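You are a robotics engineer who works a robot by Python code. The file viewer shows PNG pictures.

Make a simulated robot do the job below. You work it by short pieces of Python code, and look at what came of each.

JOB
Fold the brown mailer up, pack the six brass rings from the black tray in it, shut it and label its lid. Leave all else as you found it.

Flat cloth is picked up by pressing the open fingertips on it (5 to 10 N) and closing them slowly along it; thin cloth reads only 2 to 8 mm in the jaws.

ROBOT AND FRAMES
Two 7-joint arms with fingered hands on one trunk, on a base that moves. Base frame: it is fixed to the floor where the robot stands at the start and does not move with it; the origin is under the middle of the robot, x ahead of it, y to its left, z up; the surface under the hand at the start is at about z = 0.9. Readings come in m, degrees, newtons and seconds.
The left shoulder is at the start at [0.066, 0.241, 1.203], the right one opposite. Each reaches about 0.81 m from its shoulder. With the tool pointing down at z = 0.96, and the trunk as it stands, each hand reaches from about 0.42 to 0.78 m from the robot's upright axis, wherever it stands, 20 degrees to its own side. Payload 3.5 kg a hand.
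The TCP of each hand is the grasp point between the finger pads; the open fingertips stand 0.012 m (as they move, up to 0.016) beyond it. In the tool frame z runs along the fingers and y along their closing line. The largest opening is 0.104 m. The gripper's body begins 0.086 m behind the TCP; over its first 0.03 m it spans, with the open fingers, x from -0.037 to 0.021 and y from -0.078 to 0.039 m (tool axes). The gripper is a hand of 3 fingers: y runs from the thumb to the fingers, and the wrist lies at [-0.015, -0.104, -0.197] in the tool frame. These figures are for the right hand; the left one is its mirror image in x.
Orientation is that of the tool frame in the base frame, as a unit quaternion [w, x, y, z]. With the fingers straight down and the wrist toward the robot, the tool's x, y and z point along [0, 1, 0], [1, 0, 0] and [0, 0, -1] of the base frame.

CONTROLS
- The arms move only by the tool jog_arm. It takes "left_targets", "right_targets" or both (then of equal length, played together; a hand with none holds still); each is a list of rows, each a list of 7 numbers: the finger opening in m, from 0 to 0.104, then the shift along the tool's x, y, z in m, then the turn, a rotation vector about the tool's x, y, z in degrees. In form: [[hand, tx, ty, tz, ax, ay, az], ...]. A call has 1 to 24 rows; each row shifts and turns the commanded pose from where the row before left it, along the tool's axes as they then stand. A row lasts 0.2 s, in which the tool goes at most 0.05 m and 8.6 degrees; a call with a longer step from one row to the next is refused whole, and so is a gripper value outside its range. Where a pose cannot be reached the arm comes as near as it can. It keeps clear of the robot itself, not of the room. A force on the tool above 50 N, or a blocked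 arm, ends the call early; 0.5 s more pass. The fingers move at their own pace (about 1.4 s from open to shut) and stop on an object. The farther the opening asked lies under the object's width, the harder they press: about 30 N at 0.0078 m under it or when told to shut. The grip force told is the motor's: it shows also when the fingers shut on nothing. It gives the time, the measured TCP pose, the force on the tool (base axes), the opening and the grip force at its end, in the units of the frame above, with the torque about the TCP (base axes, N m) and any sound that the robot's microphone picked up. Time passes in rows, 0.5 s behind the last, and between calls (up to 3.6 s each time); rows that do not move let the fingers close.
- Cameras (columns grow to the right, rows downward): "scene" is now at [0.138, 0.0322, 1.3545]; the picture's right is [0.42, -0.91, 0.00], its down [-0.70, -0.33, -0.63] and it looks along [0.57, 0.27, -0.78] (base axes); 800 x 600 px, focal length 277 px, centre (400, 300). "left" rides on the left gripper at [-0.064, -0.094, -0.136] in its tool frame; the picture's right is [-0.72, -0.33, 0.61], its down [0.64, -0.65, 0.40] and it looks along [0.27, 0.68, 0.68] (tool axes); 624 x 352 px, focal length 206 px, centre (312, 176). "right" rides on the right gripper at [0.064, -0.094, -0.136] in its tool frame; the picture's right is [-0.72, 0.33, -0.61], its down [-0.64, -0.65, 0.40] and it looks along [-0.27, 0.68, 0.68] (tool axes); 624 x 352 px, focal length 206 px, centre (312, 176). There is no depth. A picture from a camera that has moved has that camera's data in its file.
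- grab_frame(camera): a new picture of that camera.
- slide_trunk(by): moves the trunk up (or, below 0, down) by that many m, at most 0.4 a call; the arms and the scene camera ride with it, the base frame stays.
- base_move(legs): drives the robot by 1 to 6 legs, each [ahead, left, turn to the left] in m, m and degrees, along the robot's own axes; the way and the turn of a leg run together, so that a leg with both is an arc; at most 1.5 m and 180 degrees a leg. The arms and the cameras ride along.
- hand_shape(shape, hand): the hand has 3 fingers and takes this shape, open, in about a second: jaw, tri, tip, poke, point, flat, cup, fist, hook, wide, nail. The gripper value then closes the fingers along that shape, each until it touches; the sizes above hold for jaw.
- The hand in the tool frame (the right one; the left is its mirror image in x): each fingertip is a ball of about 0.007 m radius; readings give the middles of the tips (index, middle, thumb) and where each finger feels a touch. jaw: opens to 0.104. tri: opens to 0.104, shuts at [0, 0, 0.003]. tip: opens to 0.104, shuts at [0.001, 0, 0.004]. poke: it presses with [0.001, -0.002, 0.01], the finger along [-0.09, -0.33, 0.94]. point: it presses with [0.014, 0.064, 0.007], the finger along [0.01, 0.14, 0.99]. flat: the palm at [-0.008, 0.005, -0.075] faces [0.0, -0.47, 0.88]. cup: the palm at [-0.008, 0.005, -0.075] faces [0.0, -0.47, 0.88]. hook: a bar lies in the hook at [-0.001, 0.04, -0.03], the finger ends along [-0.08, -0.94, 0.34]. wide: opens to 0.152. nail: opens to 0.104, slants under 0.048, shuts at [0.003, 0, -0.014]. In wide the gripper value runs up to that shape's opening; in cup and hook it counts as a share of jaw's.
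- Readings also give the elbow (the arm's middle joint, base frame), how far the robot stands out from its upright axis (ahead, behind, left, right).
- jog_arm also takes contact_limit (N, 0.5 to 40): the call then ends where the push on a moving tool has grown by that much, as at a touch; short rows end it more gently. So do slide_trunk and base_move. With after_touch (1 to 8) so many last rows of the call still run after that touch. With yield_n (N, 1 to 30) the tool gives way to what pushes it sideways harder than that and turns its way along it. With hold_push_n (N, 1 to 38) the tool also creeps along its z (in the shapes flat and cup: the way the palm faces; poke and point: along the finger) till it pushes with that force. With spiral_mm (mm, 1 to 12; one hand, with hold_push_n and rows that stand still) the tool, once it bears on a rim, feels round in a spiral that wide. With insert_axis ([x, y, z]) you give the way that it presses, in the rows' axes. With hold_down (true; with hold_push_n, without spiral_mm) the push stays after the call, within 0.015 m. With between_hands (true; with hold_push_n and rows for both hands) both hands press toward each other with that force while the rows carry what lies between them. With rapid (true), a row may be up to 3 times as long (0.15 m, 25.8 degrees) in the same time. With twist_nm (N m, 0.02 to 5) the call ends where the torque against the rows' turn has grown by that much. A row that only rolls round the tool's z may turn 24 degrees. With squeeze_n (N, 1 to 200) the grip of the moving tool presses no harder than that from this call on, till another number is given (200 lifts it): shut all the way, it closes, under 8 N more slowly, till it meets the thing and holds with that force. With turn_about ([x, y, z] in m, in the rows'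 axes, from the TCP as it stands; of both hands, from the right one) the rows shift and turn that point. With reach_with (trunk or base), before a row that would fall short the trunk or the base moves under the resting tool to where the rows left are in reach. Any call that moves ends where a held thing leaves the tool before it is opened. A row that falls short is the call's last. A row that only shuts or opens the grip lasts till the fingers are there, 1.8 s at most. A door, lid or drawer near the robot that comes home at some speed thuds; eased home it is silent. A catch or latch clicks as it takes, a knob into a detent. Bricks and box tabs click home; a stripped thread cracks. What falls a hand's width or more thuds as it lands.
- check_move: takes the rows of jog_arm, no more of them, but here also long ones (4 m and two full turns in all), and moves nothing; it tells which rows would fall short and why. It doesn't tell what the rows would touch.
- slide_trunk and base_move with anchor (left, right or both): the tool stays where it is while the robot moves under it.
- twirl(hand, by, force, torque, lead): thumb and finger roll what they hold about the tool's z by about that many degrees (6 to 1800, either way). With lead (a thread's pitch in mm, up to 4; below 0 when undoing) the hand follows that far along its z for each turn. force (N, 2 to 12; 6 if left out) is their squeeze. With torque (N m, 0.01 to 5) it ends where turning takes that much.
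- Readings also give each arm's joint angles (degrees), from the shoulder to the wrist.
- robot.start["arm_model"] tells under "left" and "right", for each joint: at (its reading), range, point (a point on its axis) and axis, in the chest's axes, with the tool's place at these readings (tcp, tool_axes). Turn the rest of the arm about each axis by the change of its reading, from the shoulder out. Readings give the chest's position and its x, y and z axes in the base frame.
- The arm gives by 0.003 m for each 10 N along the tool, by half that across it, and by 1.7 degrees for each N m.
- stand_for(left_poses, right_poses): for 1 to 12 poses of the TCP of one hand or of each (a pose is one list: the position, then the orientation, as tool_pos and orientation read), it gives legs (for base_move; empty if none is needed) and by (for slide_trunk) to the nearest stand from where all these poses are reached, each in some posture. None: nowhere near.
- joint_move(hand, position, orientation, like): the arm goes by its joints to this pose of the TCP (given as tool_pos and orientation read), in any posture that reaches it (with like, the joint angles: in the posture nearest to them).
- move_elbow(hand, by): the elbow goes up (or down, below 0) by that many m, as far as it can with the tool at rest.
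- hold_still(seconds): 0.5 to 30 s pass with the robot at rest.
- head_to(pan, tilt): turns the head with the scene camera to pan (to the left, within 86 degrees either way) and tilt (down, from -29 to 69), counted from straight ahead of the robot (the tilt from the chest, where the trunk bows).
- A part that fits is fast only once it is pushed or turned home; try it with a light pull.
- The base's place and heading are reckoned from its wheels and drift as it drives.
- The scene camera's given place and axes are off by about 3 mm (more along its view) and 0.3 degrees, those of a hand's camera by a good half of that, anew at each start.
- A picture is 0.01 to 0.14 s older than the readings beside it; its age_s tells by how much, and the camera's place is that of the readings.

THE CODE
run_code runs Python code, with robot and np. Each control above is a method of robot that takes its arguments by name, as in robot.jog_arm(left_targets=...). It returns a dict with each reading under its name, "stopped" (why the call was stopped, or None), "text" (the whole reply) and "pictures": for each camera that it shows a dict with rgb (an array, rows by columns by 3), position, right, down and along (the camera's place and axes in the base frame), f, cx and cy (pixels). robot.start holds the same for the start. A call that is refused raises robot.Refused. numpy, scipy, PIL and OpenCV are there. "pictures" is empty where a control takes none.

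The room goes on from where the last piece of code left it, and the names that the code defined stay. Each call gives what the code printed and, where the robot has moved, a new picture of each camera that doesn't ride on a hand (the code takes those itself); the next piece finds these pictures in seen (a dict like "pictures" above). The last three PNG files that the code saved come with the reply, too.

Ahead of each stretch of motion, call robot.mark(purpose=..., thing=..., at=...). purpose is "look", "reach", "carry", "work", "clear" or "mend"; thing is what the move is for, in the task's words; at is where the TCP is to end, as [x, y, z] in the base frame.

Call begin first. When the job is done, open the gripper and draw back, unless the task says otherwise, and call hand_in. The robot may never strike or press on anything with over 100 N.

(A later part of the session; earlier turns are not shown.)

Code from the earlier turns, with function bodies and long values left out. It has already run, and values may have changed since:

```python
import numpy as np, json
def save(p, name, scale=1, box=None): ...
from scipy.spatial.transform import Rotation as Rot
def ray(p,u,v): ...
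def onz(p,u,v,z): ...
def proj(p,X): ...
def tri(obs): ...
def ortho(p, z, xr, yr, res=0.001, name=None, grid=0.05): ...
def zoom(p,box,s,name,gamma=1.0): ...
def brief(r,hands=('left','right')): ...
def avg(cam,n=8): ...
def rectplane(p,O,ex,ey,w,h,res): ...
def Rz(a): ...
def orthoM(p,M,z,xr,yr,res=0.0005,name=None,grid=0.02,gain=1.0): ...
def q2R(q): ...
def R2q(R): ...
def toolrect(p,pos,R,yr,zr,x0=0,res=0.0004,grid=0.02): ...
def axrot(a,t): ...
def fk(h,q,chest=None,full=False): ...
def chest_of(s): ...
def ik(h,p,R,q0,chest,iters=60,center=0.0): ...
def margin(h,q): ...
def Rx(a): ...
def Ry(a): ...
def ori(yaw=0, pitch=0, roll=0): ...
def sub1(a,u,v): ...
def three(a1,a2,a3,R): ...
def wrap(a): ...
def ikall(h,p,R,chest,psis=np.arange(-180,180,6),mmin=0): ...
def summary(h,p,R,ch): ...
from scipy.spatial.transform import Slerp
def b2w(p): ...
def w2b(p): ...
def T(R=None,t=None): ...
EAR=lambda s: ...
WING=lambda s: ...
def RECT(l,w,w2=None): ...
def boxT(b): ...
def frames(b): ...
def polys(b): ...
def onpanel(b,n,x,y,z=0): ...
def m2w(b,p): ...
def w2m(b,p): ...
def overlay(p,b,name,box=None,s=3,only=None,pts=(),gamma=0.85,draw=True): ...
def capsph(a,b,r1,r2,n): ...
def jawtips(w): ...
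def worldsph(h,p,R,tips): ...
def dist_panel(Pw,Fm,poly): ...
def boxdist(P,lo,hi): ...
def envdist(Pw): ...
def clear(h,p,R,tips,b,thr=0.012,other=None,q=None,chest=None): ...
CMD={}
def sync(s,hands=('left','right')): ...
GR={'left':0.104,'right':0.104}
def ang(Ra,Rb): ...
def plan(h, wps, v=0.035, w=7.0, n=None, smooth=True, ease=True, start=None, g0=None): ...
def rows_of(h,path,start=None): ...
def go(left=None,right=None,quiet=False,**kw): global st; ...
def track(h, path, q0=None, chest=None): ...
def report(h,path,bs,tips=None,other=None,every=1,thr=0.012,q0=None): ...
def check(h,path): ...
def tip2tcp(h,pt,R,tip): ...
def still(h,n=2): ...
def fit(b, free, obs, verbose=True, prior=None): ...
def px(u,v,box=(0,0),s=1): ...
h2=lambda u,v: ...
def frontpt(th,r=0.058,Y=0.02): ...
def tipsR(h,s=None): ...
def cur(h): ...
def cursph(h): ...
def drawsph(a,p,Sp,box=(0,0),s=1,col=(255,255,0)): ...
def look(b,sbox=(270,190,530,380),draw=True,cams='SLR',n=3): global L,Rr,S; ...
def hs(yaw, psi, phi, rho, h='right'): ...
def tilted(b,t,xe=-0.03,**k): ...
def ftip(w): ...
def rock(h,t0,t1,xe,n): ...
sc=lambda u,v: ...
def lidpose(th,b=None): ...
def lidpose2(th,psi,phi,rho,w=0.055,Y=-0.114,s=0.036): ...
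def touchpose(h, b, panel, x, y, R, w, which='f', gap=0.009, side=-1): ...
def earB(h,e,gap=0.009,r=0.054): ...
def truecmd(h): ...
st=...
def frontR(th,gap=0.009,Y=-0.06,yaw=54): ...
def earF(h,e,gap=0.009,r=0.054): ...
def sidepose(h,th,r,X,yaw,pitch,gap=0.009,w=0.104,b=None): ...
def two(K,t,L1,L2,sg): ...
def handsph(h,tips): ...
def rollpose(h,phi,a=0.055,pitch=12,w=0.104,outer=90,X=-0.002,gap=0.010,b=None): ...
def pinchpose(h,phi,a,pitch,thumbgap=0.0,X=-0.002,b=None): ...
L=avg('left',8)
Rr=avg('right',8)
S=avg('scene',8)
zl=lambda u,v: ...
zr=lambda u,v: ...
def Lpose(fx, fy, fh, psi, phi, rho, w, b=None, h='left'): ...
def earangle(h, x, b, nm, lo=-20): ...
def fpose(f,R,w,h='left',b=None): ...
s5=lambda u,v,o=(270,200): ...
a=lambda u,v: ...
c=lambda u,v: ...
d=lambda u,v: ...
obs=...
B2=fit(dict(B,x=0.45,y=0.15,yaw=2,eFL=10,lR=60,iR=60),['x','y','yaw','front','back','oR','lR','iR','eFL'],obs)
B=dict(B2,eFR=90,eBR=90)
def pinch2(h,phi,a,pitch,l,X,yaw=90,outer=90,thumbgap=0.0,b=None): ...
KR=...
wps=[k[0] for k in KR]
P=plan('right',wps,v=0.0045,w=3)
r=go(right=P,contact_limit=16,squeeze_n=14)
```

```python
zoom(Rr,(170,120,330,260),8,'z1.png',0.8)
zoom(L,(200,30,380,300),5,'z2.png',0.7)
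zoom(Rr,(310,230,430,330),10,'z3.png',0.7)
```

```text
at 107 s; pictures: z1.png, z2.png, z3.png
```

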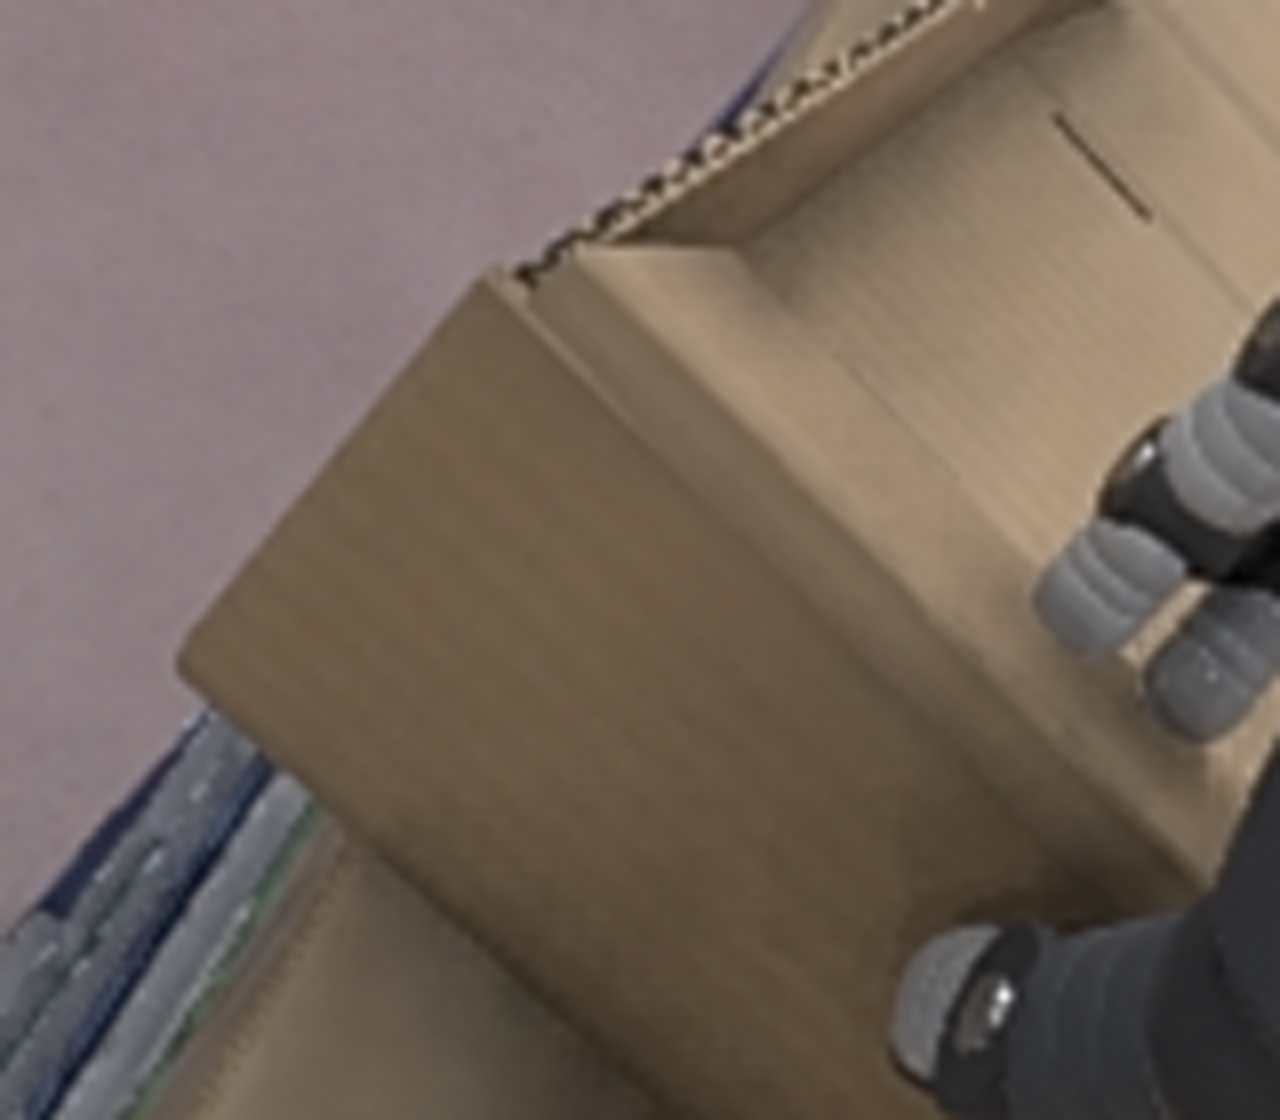

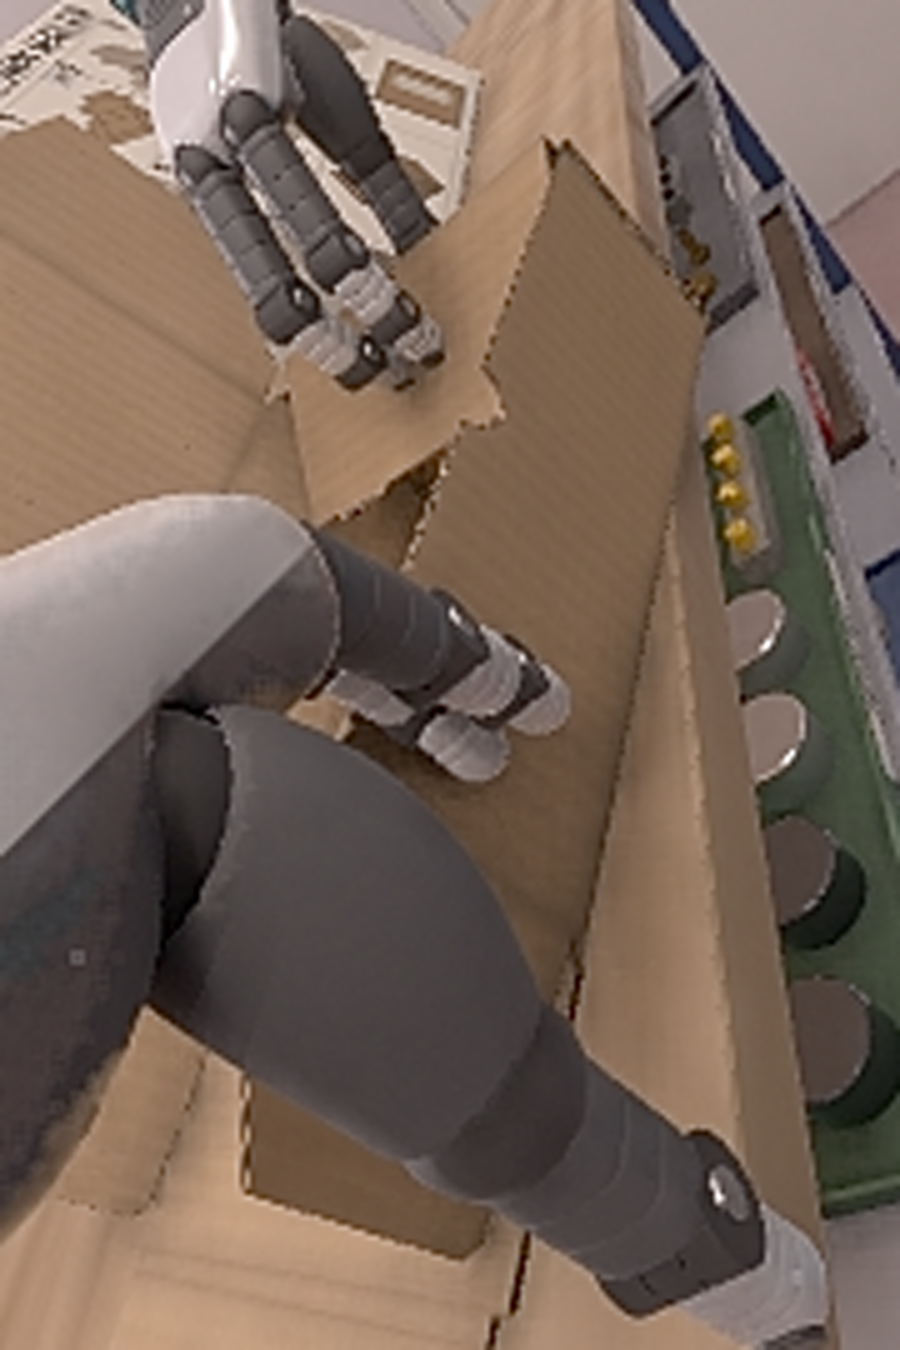

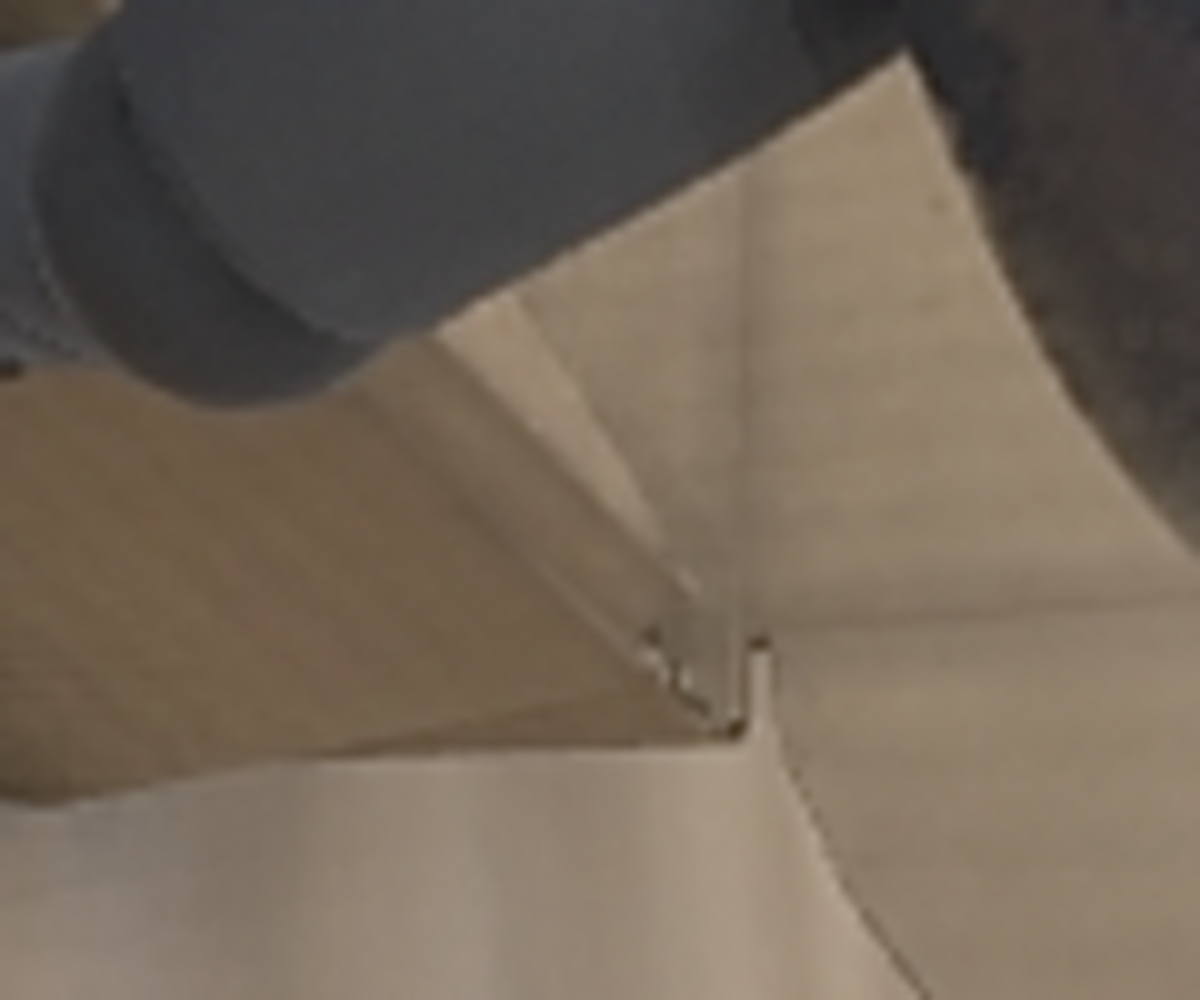

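```python
c=lambda u,v:px(u,v,(170,120),8); e=lambda u,v:px(u,v,(310,230),10)
obs=[(S,'wL',(0.069,-0.122),s5(286,113)),(S,'front',(0,0.1185),s5(808,822)),(S,'eBL',(0.074,-0.058),s5(292,365)),
(Rr,'oR',(0,-0.08),c(180,660)),(Rr,'oR',(0,0.08),e(40,800)),(Rr,'oR',(0.078,-0.08),c(495,270)),(Rr,'iR',(0,-0.076),c(580,248)),(Rr,'iR',(0,0.076),e(695,588)),(Rr,'back',(0.077,-0.1185),e(738,735)),
(L,'iR',(0.075,0.073),d(312,525)),(L,'iR',(0,0.076),d(283,360)),(L,'front',(0.076,0.1185),d(565,143)),(L,'front',(0,0.1185),d(703,305)),(L,'eFL',(0.074,0.003),d(472,1255)),(L,'eFL',(0.074,0.058),d(245,1190)),(L,'wR',(0.069,0.122),h2(420,110))]
B=fit(B,['x','y','yaw','front','back','oR','lR','iR','eFL'],obs)
h='left'; oth=cursph('right')
for psi,phi in ((90,26),(90,42),(80,40),(70,35),(80,52)):
    x=Lpose(0.104,0.178,0.044,psi,phi,2,0.104)
    s=ikall(h,x[0],x[1],chest_of(st),np.arange(-30,150,6),3); s=[y for y in s if y[1][5]<0]; q=max(s,key=lambda y:y[2])[1]
    print(psi,phi,np.round(q),clear(h,x[0],x[1],jawtips(x[2]),dict(B,eFL=66),0.012,oth,q,chest_of(st)))
```

```text
{'x': 0.4706, 'y': 0.1655, 'yaw': -0.1, 'front': 88.6, 'back': 78.3, 'oR': 88.3, 'lR': 45.6, 'iR': 79.2, 'eFL': 4.8} res [[2.8, 0.4], [0.4, 1.2], [2.2, 0.3], [0.9, -1.1], [-0.5, -0.4], [-0.9, -0.0], [0.5, 0.1], [0.0, -0.2], [1.0, -0.7], [-0.0, 0.1], [-0.9, -0.4], [-1.0, -0.1], [-1.5, 2.6], [-0.5, -0.1], [1.2, -1.4], [0.3, -0.3]]
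Traceback (most recent call last):
  File "code79", line 9, in <module>
    s=ikall(h,x[0],x[1],chest_of(st),np.arange(-30,150,6),3); s=[y for y in s if y[1][5]<0]; q=max(s,key=lambda y:y[2])[1]
                                                                                               ~~~^^^^^^^^^^^^^^^^^^^^^
ValueError: max() iterable argument is empty
at 107 s; pictures: none, as the robot has not moved
```

```python
def bestq(h,x,ch=None):
    s=ikall(h,x[0],x[1],ch or chest_of(st),np.arange(-30,150,6),3); s=[y for y in s if y[1][5]<0]
    return max(s,key=lambda y:y[2])[1] if s else None
for psi,phi in ((90,26),(90,42),(80,40),(70,24),(70,35),(60,24),(60,40),(50,30),(80,52),(60,55)):
    x=Lpose(0.104,0.178,0.044,psi,phi,2,0.08); q=bestq(h,x)
    print(psi,phi,None if q is None else np.round(q),clear(h,x[0],x[1],jawtips(x[2]),dict(B,eFL=66),0.012,oth,q,chest_of(st)))
```

```text
90 26 None ['palm-chest:-10', 'flange-chest:-25', 'wrist-chest:-17', 'fing-eBL:7']
90 42 None ['palm-chest:13', 'flange-chest:10', 'fing-eBL:7']
80 40 [ 48.  21. -27.  45.  86. -51.  -5.] ['palm-chest:20', 'flange-chest:8', 'fing-eBL:8']
70 24 [ 42.  23. -31.  47. 109. -40.  -8.] ['palm-chest:18', 'flange-chest:-4', 'wrist-chest:21', 'thumb-eFL:6', 'fing-eBL:7']
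70 35 [ 50.  33. -57.  57. 109. -27.   8.] ['flange-chest:13', 'thumb-eFL:5', 'fing-eBL:7']
60 24 [ 39.  29. -43.  62. 105. -19.  11.] ['thumb-eFL:7', 'fing-eBL:4']
60 40 [ 60.  38. -80.  71.  53. -14.  81.] ['thumb-eFL:11', 'fing-eBL:3']
50 30 [ 44.  34. -59.  74.  20. -15. 107.] ['fing-eBL:1']
80 52 [ 60.  32. -66.  56.  95. -35.  12.] ['fing-eBL:8']
60 55 [ 65.  36. -82.  74.  44. -31.  86.] ['fing-eBL:3']
at 107 s; pictures: none, as the robot has not moved
```

```python
h='left'; sync(st,('left',))
def earF2(e,gap=0.009,r=0.060):
    b=dict(B,eFL=e,front=88); R=ori(B['yaw']-np.interp(e,[0,60,130],[52,62,74]),np.interp(e,[0,60,120],[11,11,14]))
    return touchpose(h,b,'eFL',r,0.042,R,0.104,gap=gap+0.003),b
K=[earF2(e) for e in [0,15,35,55,75,95,110]]
pre=earF2(0,gap=0.022)[0]
p0,R0=CMD[h]
P1=plan(h,[(p0+Rz(B['yaw'])@[-0.022,0.015,-0.004],ori(B['yaw']-57,11),0.104),pre],v=0.025,w=6); print(len(P1))
q=report(h,P1,dict(B,front=81),other=oth)
q=report(h,[k[0] for k in K],[k[1] for k in K],other=oth,q0=q[-1])
KB=[Lpose(0.102,0.208,0.048,76,52,2,0.104),Lpose(0.103,0.178,0.044,80,52,2,0.104),Lpose(0.080,0.176,0.044,84,52,2,0.104),Lpose(0.058,0.166,0.044,87,52,2,0.104),
    Lpose(0.044,0.148,0.044,89,52,2,0.080),Lpose(0.037,0.125,0.044,90,52,2,0.062),Lpose(0.037,0.102,0.044,90,52,2,0.058),Lpose(0.038,0.088,0.044,90,52,2,0.059)]
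bb=dict(B,front=84,eFL=66)
xe=K[-1][0]; sl=Slerp([0,1],Rot.from_matrix([xe[1],KB[0][1]])); print(ang(xe[1],KB[0][1]))
TR=[fpose([-0.036,0.158,0.050],sl(0.12).as_matrix(),0.104),fpose([-0.005,0.200,0.054],sl(0.48).as_matrix(),0.104),fpose([0.062,0.216,0.052],sl(0.87).as_matrix(),0.104),KB[0],KB[1]]
P2=plan(h,TR,v=0.04,w=8,start=xe[:2],g0=0.104); print(len(P2))
q=report(h,P2,bb,other=oth,q0=q[-1])
report(h,KB,bb,other=oth,q0=q[-1])
for x in KB:
    t=jawtips(x[2])[2]; print(np.round(w2m(B,x[0]+x[1]@t),3),earangle(h,x,bb,'eFL'),earangle(h,x,bb,'eBL'))
```

```text
5
0 ([27, 50, -34, 101, 89, -59, -52], 43) ['fing-front:6', 'fing-eFL:8']
1 ([25, 53, -33, 101, 93, -57, -55], 43) []
2 ([23, 53, -31, 98, 94, -58, -57], 45) []
3 ([23, 54, -29, 95, 96, -59, -60], 49) []
4 ([23, 54, -28, 92, 97, -59, -61], 51) []
0 ([26, 51, -28, 90, 95, -61, -61], 54) ['fing-eFL:2']
1 ([31, 48, -30, 83, 96, -65, -65], 49) ['fing-eFL:2']
2 ([39, 43, -34, 74, 96, -69, -70], 45) ['fing-eFL:3']
3 ([44, 38, -36, 66, 95, -72, -74], 42) ['fing-eFL:3']
4 ([48, 34, -36, 60, 94, -75, -78], 39) ['fing-eFL:3']
5 ([50, 29, -36, 55, 93, -78, -82], 37) ['fing-eFL:3', 'thumb-iL:10']
6 ([51, 28, -38, 53, 94, -78, -84], 36) ['thumb-bench:11', 'fing-eFL:3', 'thumb-iL:9']
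89.73141458492795
13
0 ([48, 31, -34, 56, 95, -79, -80], 36) ['thumb-bench:12', 'fing-eFL:-8', 'thumb-iL:9']
1 ([44, 34, -31, 59, 96, -78, -75], 37) ['fing-eFL:9']
2 ([43, 35, -29, 60, 97, -75, -68], 40) []
3 ([41, 36, -28, 61, 97, -72, -61], 42) []
4 ([40, 37, -27, 63, 96, -69, -54], 46) []
5 ([38, 37, -26, 65, 95, -65, -45], 49) ['palm-chest:22']
6 ([37, 37, -25, 67, 92, -62, -36], 53) ['fing-chest:24', 'palm-chest:17']
7 ([37, 37, -26, 68, 89, -58, -26], 56) ['fing-chest:23', 'palm-chest:15']
8 ([38, 36, -27, 69, 86, -55, -16], 58) ['fing-chest:24', 'palm-chest:14']
9 ([40, 35, -30, 68, 81, -52, -5], 57) ['palm-chest:16']
10 ([43, 31, -30, 64, 74, -50, 5], 53) ['palm-chest:21', 'fing-eBL:7']
11 ([45, 27, -31, 62, 68, -50, 13], 49) ['fing-eBL:6']
12 ([45, 25, -32, 62, 69, -50, 12], 48) ['thumb-eFL:-4', 'fing-eBL:3']
0 ([45, 27, -30, 63, 67, -50, 15], 49) ['fing-eBL:9']
1 ([45, 25, -32, 62, 69, -50, 12], 48) ['thumb-eFL:-4', 'fing-eBL:3']
2 ([42, 27, -30, 66, 72, -54, 8], 50) ['thumb-eFL:10', 'fing-eBL:-2']
3 ([39, 31, -31, 72, 74, -54, 8], 53) []
4 ([40, 30, -32, 72, 74, -55, 8], 52) ['thumb-eFL:0']
5 ([40, 29, -33, 74, 72, -54, 10], 51) ['thumb-eFL:-11']
6 ([40, 27, -35, 76, 70, -53, 14], 50) ['thumb-eFL:1']
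7 ([40, 27, -37, 77, 68, -52, 17], 49) ['thumb-eFL:11']
[-0.012  0.175  0.053] None None
[-0.013  0.153  0.049] (np.float64(69.0), 'thumb', [0.077, 0.04, -0.007]) (np.float64(-3.0), 'fing', [0.077, -0.053, -0.009])
[-0.038  0.159  0.049] (np.float64(56.0), 'thumb', [0.06, 0.043, -0.008]) (np.float64(17.0), 'fing', [0.06, -0.06, -0.009])
[-0.06   0.155  0.049] (np.float64(43.0), 'thumb', [0.042, 0.045, -0.009]) (np.float64(45.0), 'fing', [0.049, -0.043, -0.009])
[-0.051  0.142  0.048] (np.float64(65.0), 'thumb', [0.039, 0.044, -0.008]) (np.float64(72.0), 'fing', [0.048, -0.04, -0.009])
[-0.04   0.122  0.048] (np.float64(97.0), 'thumb', [0.042, 0.042, -0.008]) (np.float64(100.0), 'fing', [0.049, -0.038, -0.008])
[-0.036  0.099  0.048] (np.float64(122.0), 'thumb', [0.05, 0.042, -0.008]) (np.float64(124.0), 'fing', [0.054, -0.038, -0.008])
[-0.036  0.085  0.048] (np.float64(138.0), 'thumb', [0.04, 0.06, -0.011]) (np.float64(136.0), 'fing', [0.04, -0.062, -0.011])
at 107 s; pictures: none, as the robot has not moved
```

```python
def earF2(e,gap=0.009,r=0.060):
    b=dict(B,eFL=e,front=88); R=ori(B['yaw']-np.interp(e,[0,60,131],[52,62,78]),11)
    return touchpose(h,b,'eFL',r,0.043,R,0.104,gap=gap+0.003),b
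K=[earF2(e) for e in [0,15,35,55,75,95,115,132]]
q=report(h,[k[0] for k in K],[k[1] for k in K],other=oth)
truecmd('right'); p,R=CMD['right']; GR['right']=0.033
robot.mark(purpose='work',thing='hold the mailer down at its right side',at=list(map(float,p-[0,0,0.003])))
r=go(right=still('right',6),hold_push_n=18,hold_down=True,insert_axis=list(map(float,R.T@[0,0,-1])))
z0=r['right_tool_pos'][2]
if not r['stopped'] and r['right_wrist_force'][2]>13:
    robot.mark(purpose='reach',thing='left front ear of the mailer',at=list(map(float,pre[0])))
    r=go(left=P1); brief(r,('right',))
    if not r['stopped'] and r['right_wrist_force'][2]>15:
        Pw=plan(h,[k[0] for k in K],v=0.012,w=5); print(len(Pw))
        robot.mark(purpose='work',thing='left front ear of the mailer',at=list(map(float,Pw[-1][0])))
        r=go(left=Pw[:6]); brief(r,('right',))
look(dict(B,eFL=45),(270,200,530,400),cams='SL')
```

```text
0 ([26, 51, -28, 90, 95, -61, -61], 53) ['fing-eFL:2']
1 ([31, 48, -30, 83, 96, -65, -65], 49) ['fing-eFL:2']
2 ([39, 43, -34, 74, 96, -69, -70], 45) ['fing-eFL:3']
3 ([44, 38, -36, 67, 95, -72, -74], 42) ['fing-eFL:3']
4 ([48, 33, -37, 60, 94, -76, -78], 39) ['fing-eFL:3']
5 ([52, 29, -37, 54, 92, -79, -82], 35) ['fing-eFL:3']
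6 ([54, 26, -39, 50, 93, -81, -85], 33) ['fing-eFL:3']
7 ([55, 24, -41, 49, 93, -83, -87], 32) ['fing-eFL:3']
t 109.0 stopped None
  right [0.4654, 0.0624, 0.9657] [0.002, -0.067, 0.994, 0.091] F [-0.6, -0.6, 16.7] w 0.0356 gf 5.4 q [50.2, 28.8, -51.2, 81.2, 86.6, -63.1, -52.7] elb [0.3104, -0.2806, 1.1304]
   left_mean force : [0.29, 0.05, 0.02]
   right_mean force : [-0.12, -0.83, 13.71]
   right_still pressing with : 18
   right_touch : [[0.0075, 0.0242, 0.0103], [-0.0067, 0.0238, 0.0122], [-0.0013, -0.0199, 0.0045]]
   right joints allow a turn about the tool's z of : [150.0, -80.0]
   stops so far : 1, the hardest at 50 N
   err mm right [0. 0. 0.] 0.0
t 111.1 stopped None
  left [0.3226, 0.3876, 0.9341] [0.09, 0.942, 0.323, 0.03] F [0.3, 0.6, -0.1] w 0.0979 gf 0.1 q [23.3, 52.9, -27.7, 92.2, 95.8, -59.8, -60.9] elb [-0.0292, 0.4994, 1.1314]
   right_still pressing with : 18
   right_touch : [[0.0088, 0.0249, 0.0099], [-0.0076, 0.025, 0.0111], [-0.0019, -0.0208, 0.0043]]
   left joints allow a turn about the tool's z of : [140.0, -140.0]
   stops so far : 1, the hardest at 50 N
   err mm left [ 1.  -1.2 -0.9] 0.2
t 111.1 stopped None
  right [0.4657, 0.0621, 0.9653] [0.002, -0.066, 0.994, 0.091] F [-0.5, -1.6, 17.6] w 0.0361 gf 5.5 q [50.2, 28.8, -51.2, 81.0, 86.6, -63.1, -52.8] elb [0.3104, -0.2806, 1.1304]
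   right_still pressing with : 18
   right_touch : [[0.0088, 0.0249, 0.0099], [-0.0076, 0.025, 0.0111], [-0.0019, -0.0208, 0.0043]]
   left joints allow a turn about the tool's z of : [140.0, -140.0]
   stops so far : 1, the hardest at 50 N
15
t 112.7 stopped None
  left [0.3847, 0.389, 0.9381] [0.095, 0.958, 0.27, 0.025] F [-0.9, 1.0, 0.2] w 0.0985 gf 0.0 q [39.1, 41.3, -32.5, 72.3, 94.8, -70.6, -70.8] elb [0.0509, 0.4714, 1.1274]
   left_touch : [None, [0.0142, 0.0721, -0.009], None]
   right_still pressing with : 18
   right_touch : [[0.0088, 0.0247, 0.0103], [-0.0066, 0.025, 0.0117], [-0.0019, -0.0196, 0.0031]]
   left joints allow a turn about the tool's z of : [70.0, -260.0]
   stops so far : 1, the hardest at 50 N
   err mm left [ 0.5 -0.3  0.1] 0.3
t 112.7 stopped None
  right [0.4657, 0.0621, 0.9652] [0.002, -0.066, 0.994, 0.091] F [0.4, -0.4, 17.5] w 0.0361 gf 4.4 q [50.2, 28.8, -51.2, 81.0, 86.6, -63.1, -52.8] elb [0.3104, -0.2806, 1.1304]
   left_touch : [None, [0.0142, 0.0721, -0.009], None]
   right_still pressing with : 18
   right_touch : [[0.0088, 0.0247, 0.0103], [-0.0066, 0.025, 0.0117], [-0.0019, -0.0196, 0.0031]]
   left joints allow a turn about the tool's z of : [70.0, -260.0]
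   stops so far : 1, the hardest at 50 N
at 113 s; pictures: scene, o0.png, o1.png
```

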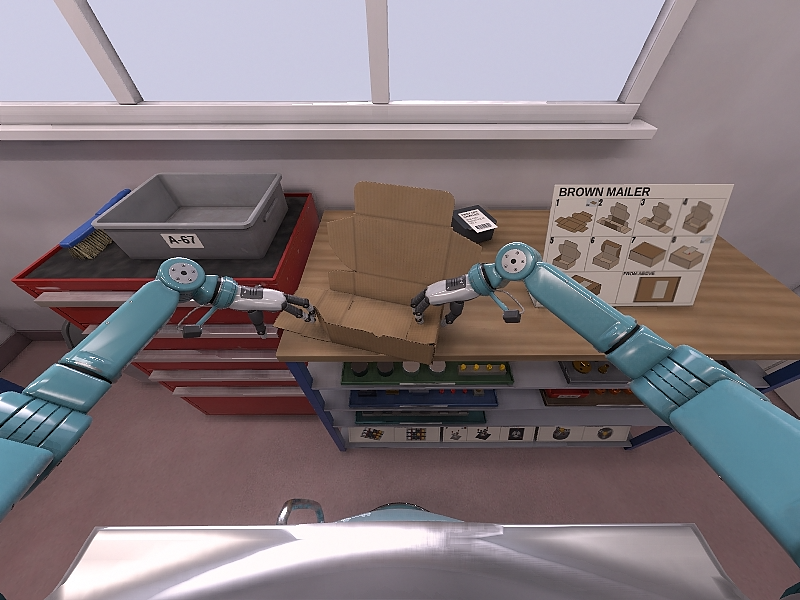

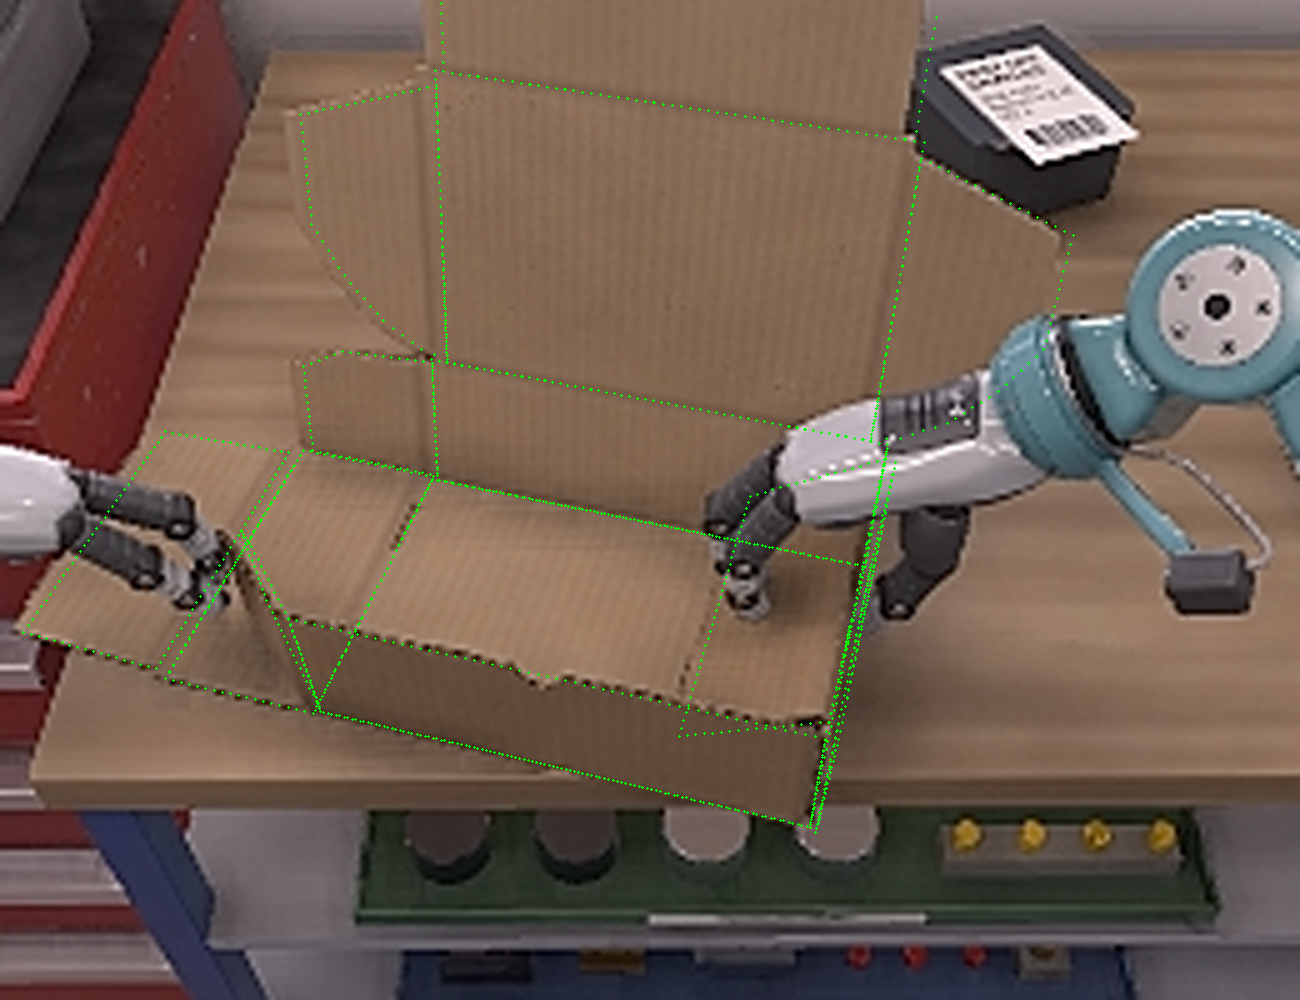

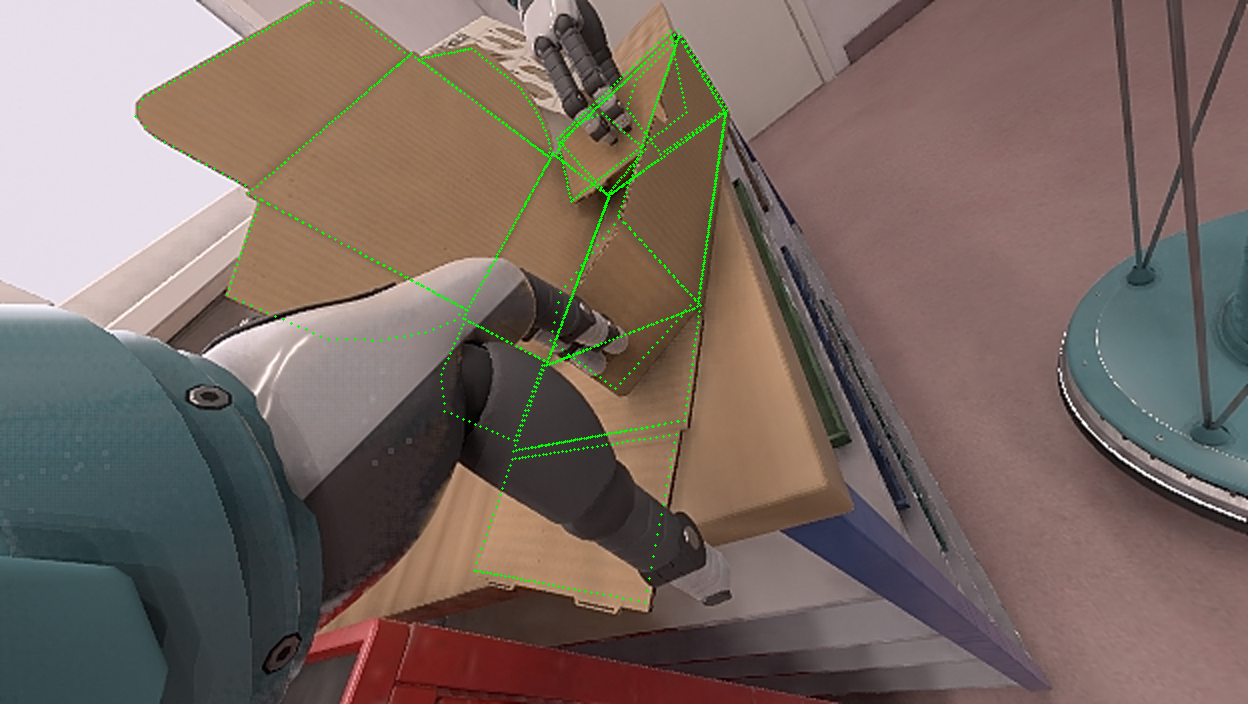

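```python
KB=[Lpose(0.102,0.208,0.052,74,52,2,0.104),Lpose(0.103,0.178,0.044,78,52,2,0.104),Lpose(0.080,0.176,0.044,82,52,2,0.104),Lpose(0.058,0.166,0.044,86,52,2,0.100),
    Lpose(0.044,0.148,0.044,89,52,2,0.078),Lpose(0.037,0.125,0.044,90,52,2,0.062),Lpose(0.037,0.102,0.044,90,52,2,0.058),Lpose(0.038,0.091,0.044,90,52,2,0.058)]
bb=dict(B,front=84,eFL=87)
xe=K[-1][0]; sl=Slerp([0,1],Rot.from_matrix([xe[1],KB[0][1]]))
TR=[fpose([-0.036,0.140,0.052],sl(0.10).as_matrix(),0.104),fpose([0.000,0.185,0.072],sl(0.48).as_matrix(),0.104),fpose([0.060,0.212,0.064],sl(0.87).as_matrix(),0.104),KB[0],KB[1]]
P2=plan(h,TR,v=0.04,w=8,start=xe[:2],g0=0.104); print(len(P2))
q=report(h,P2,bb,other=oth,q0=[55,24,-41,49,93,-83,-87])
r=go(left=Pw[6:]); brief(r,('right',))
look(dict(B,eFL=131),(270,200,530,400),cams='SL')
```

```text
15
0 ([53, 27, -38, 51, 94, -83, -85], 31) ['fing-eFL:-10']
1 ([50, 31, -35, 53, 95, -82, -80], 32) ['fing-eFL:10']
2 ([49, 32, -33, 55, 96, -80, -74], 34) []
3 ([47, 34, -32, 57, 97, -77, -67], 37) []
4 ([45, 35, -30, 60, 97, -74, -60], 40) []
5 ([43, 36, -29, 63, 96, -71, -52], 43) []
6 ([41, 37, -28, 66, 94, -68, -44], 47) []
7 ([40, 37, -27, 68, 92, -64, -35], 51) []
8 ([39, 37, -27, 70, 90, -60, -27], 54) []
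9 ([38, 37, -27, 71, 86, -57, -17], 58) []
10 ([39, 36, -28, 72, 82, -54, -7], 59) []
11 ([40, 35, -30, 72, 77, -51, 3], 57) []
12 ([43, 30, -31, 66, 71, -50, 12], 53) ['fing-eBL:6']
13 ([45, 28, -34, 64, 67, -48, 19], 50) ['fing-eBL:6']
14 ([45, 27, -35, 64, 68, -48, 17], 49) ['fing-eBL:3']
t 115.1 stopped None
  left [0.434, 0.3138, 0.9399] [0.095, 0.99, 0.104, 0.011] F [0.0, 1.3, -0.2] w 0.0984 gf 0.0 q [54.8, 23.6, -39.8, 49.0, 91.9, -82.8, -87.0] elb [0.1465, 0.4108, 1.146]
   left_touch : [[-0.0097, 0.0643, 0.0078], None, None]
   right_still pressing with : 18
   right_touch : [[0.0093, 0.0255, 0.0104], [-0.0073, 0.0251, 0.0121], [-0.0017, -0.0198, 0.0044]]
   left joints allow a turn about the tool's z of : [20.0, -220.0]
   stops so far : 1, the hardest at 50 N
   err mm left [ 0.2 -1.   0.8] 0.1
t 115.1 stopped None
  right [0.4648, 0.0603, 0.9654] [0.002, -0.066, 0.994, 0.091] F [0.4, -1.5, 17.6] w 0.0361 gf 5.5 q [50.2, 28.8, -51.2, 81.0, 86.6, -63.1, -52.8] elb [0.3104, -0.2806, 1.1304]
   left_touch : [[-0.0097, 0.0643, 0.0078], None, None]
   right_still pressing with : 18
   right_touch : [[0.0093, 0.0255, 0.0104], [-0.0073, 0.0251, 0.0121], [-0.0017, -0.0198, 0.0044]]
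   left joints allow a turn about the tool's z of : [20.0, -220.0]
   stops so far : 1, the hardest at 50 N
at 115 s; pictures: scene, o0.png, o1.png
```

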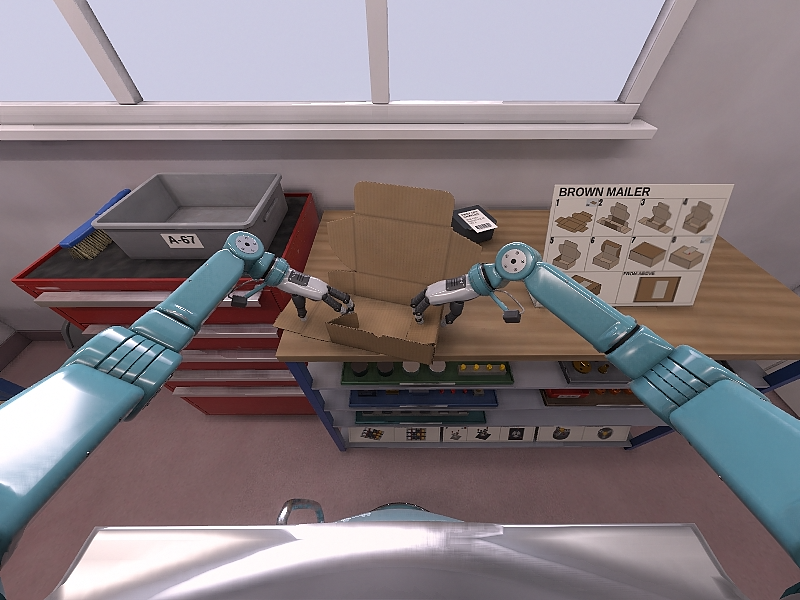

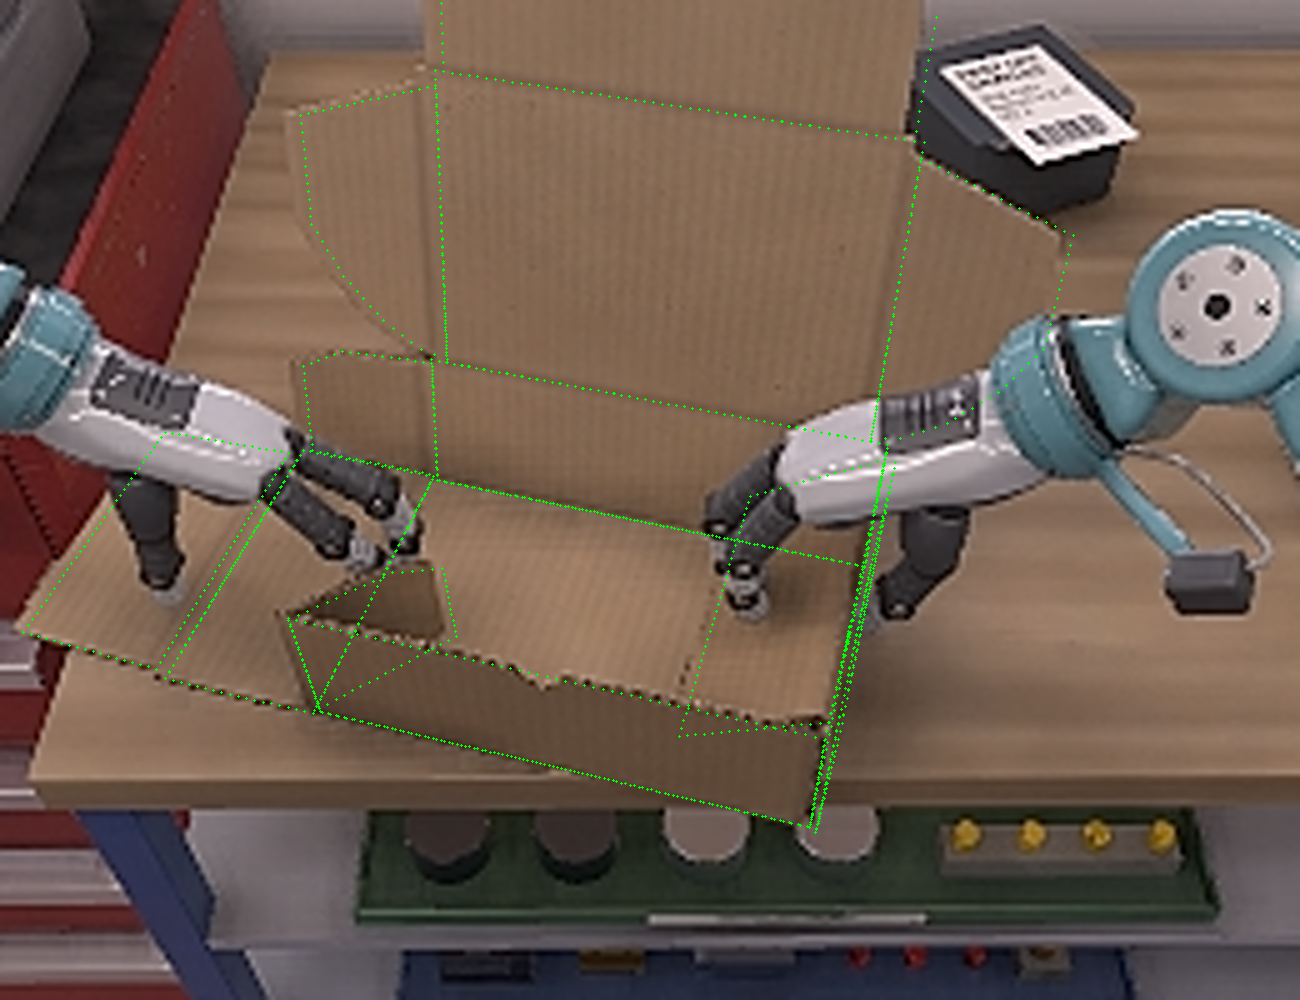

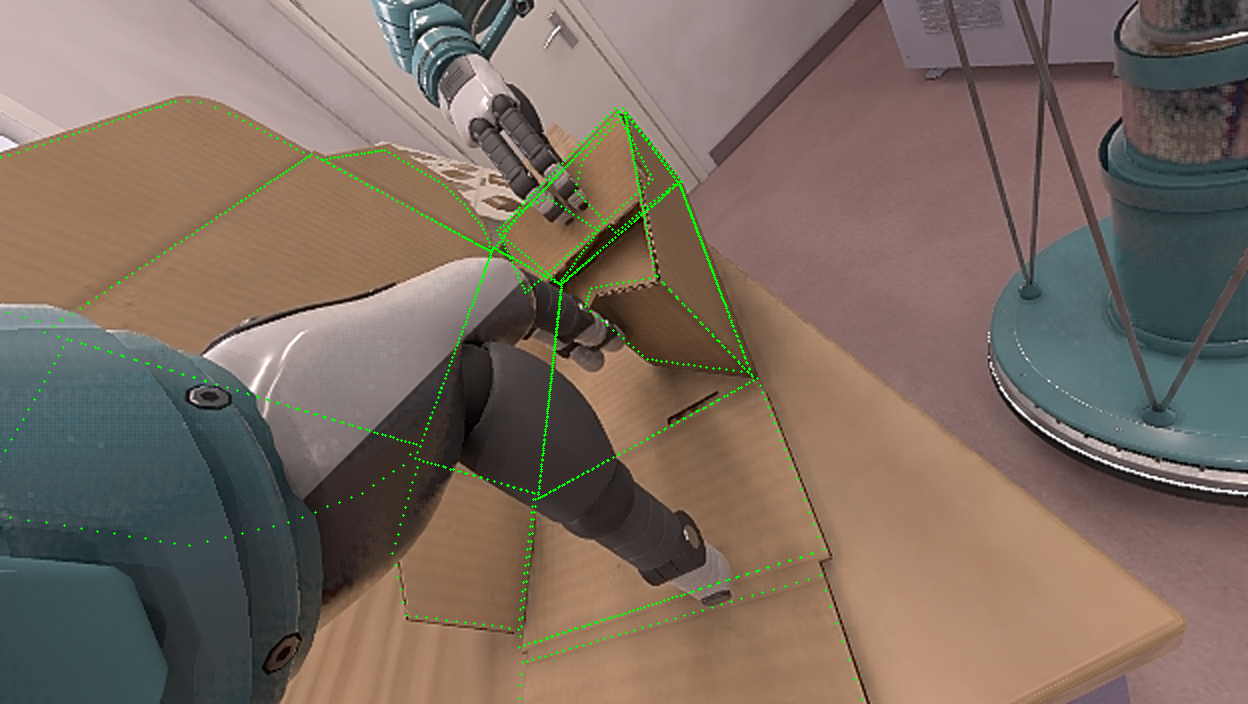

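```python
L8=avg('left',10)
zoom(L8,(230,40,360,170),9,'z2.png',0.55)
overlay(L8,dict(B,eFL=130),'o1.png',(230,40,360,170),9,gamma=0.55,only=['eFR','eBR','iR','base'])
```

```text
at 115 s; pictures: z2.png, o1.png
```

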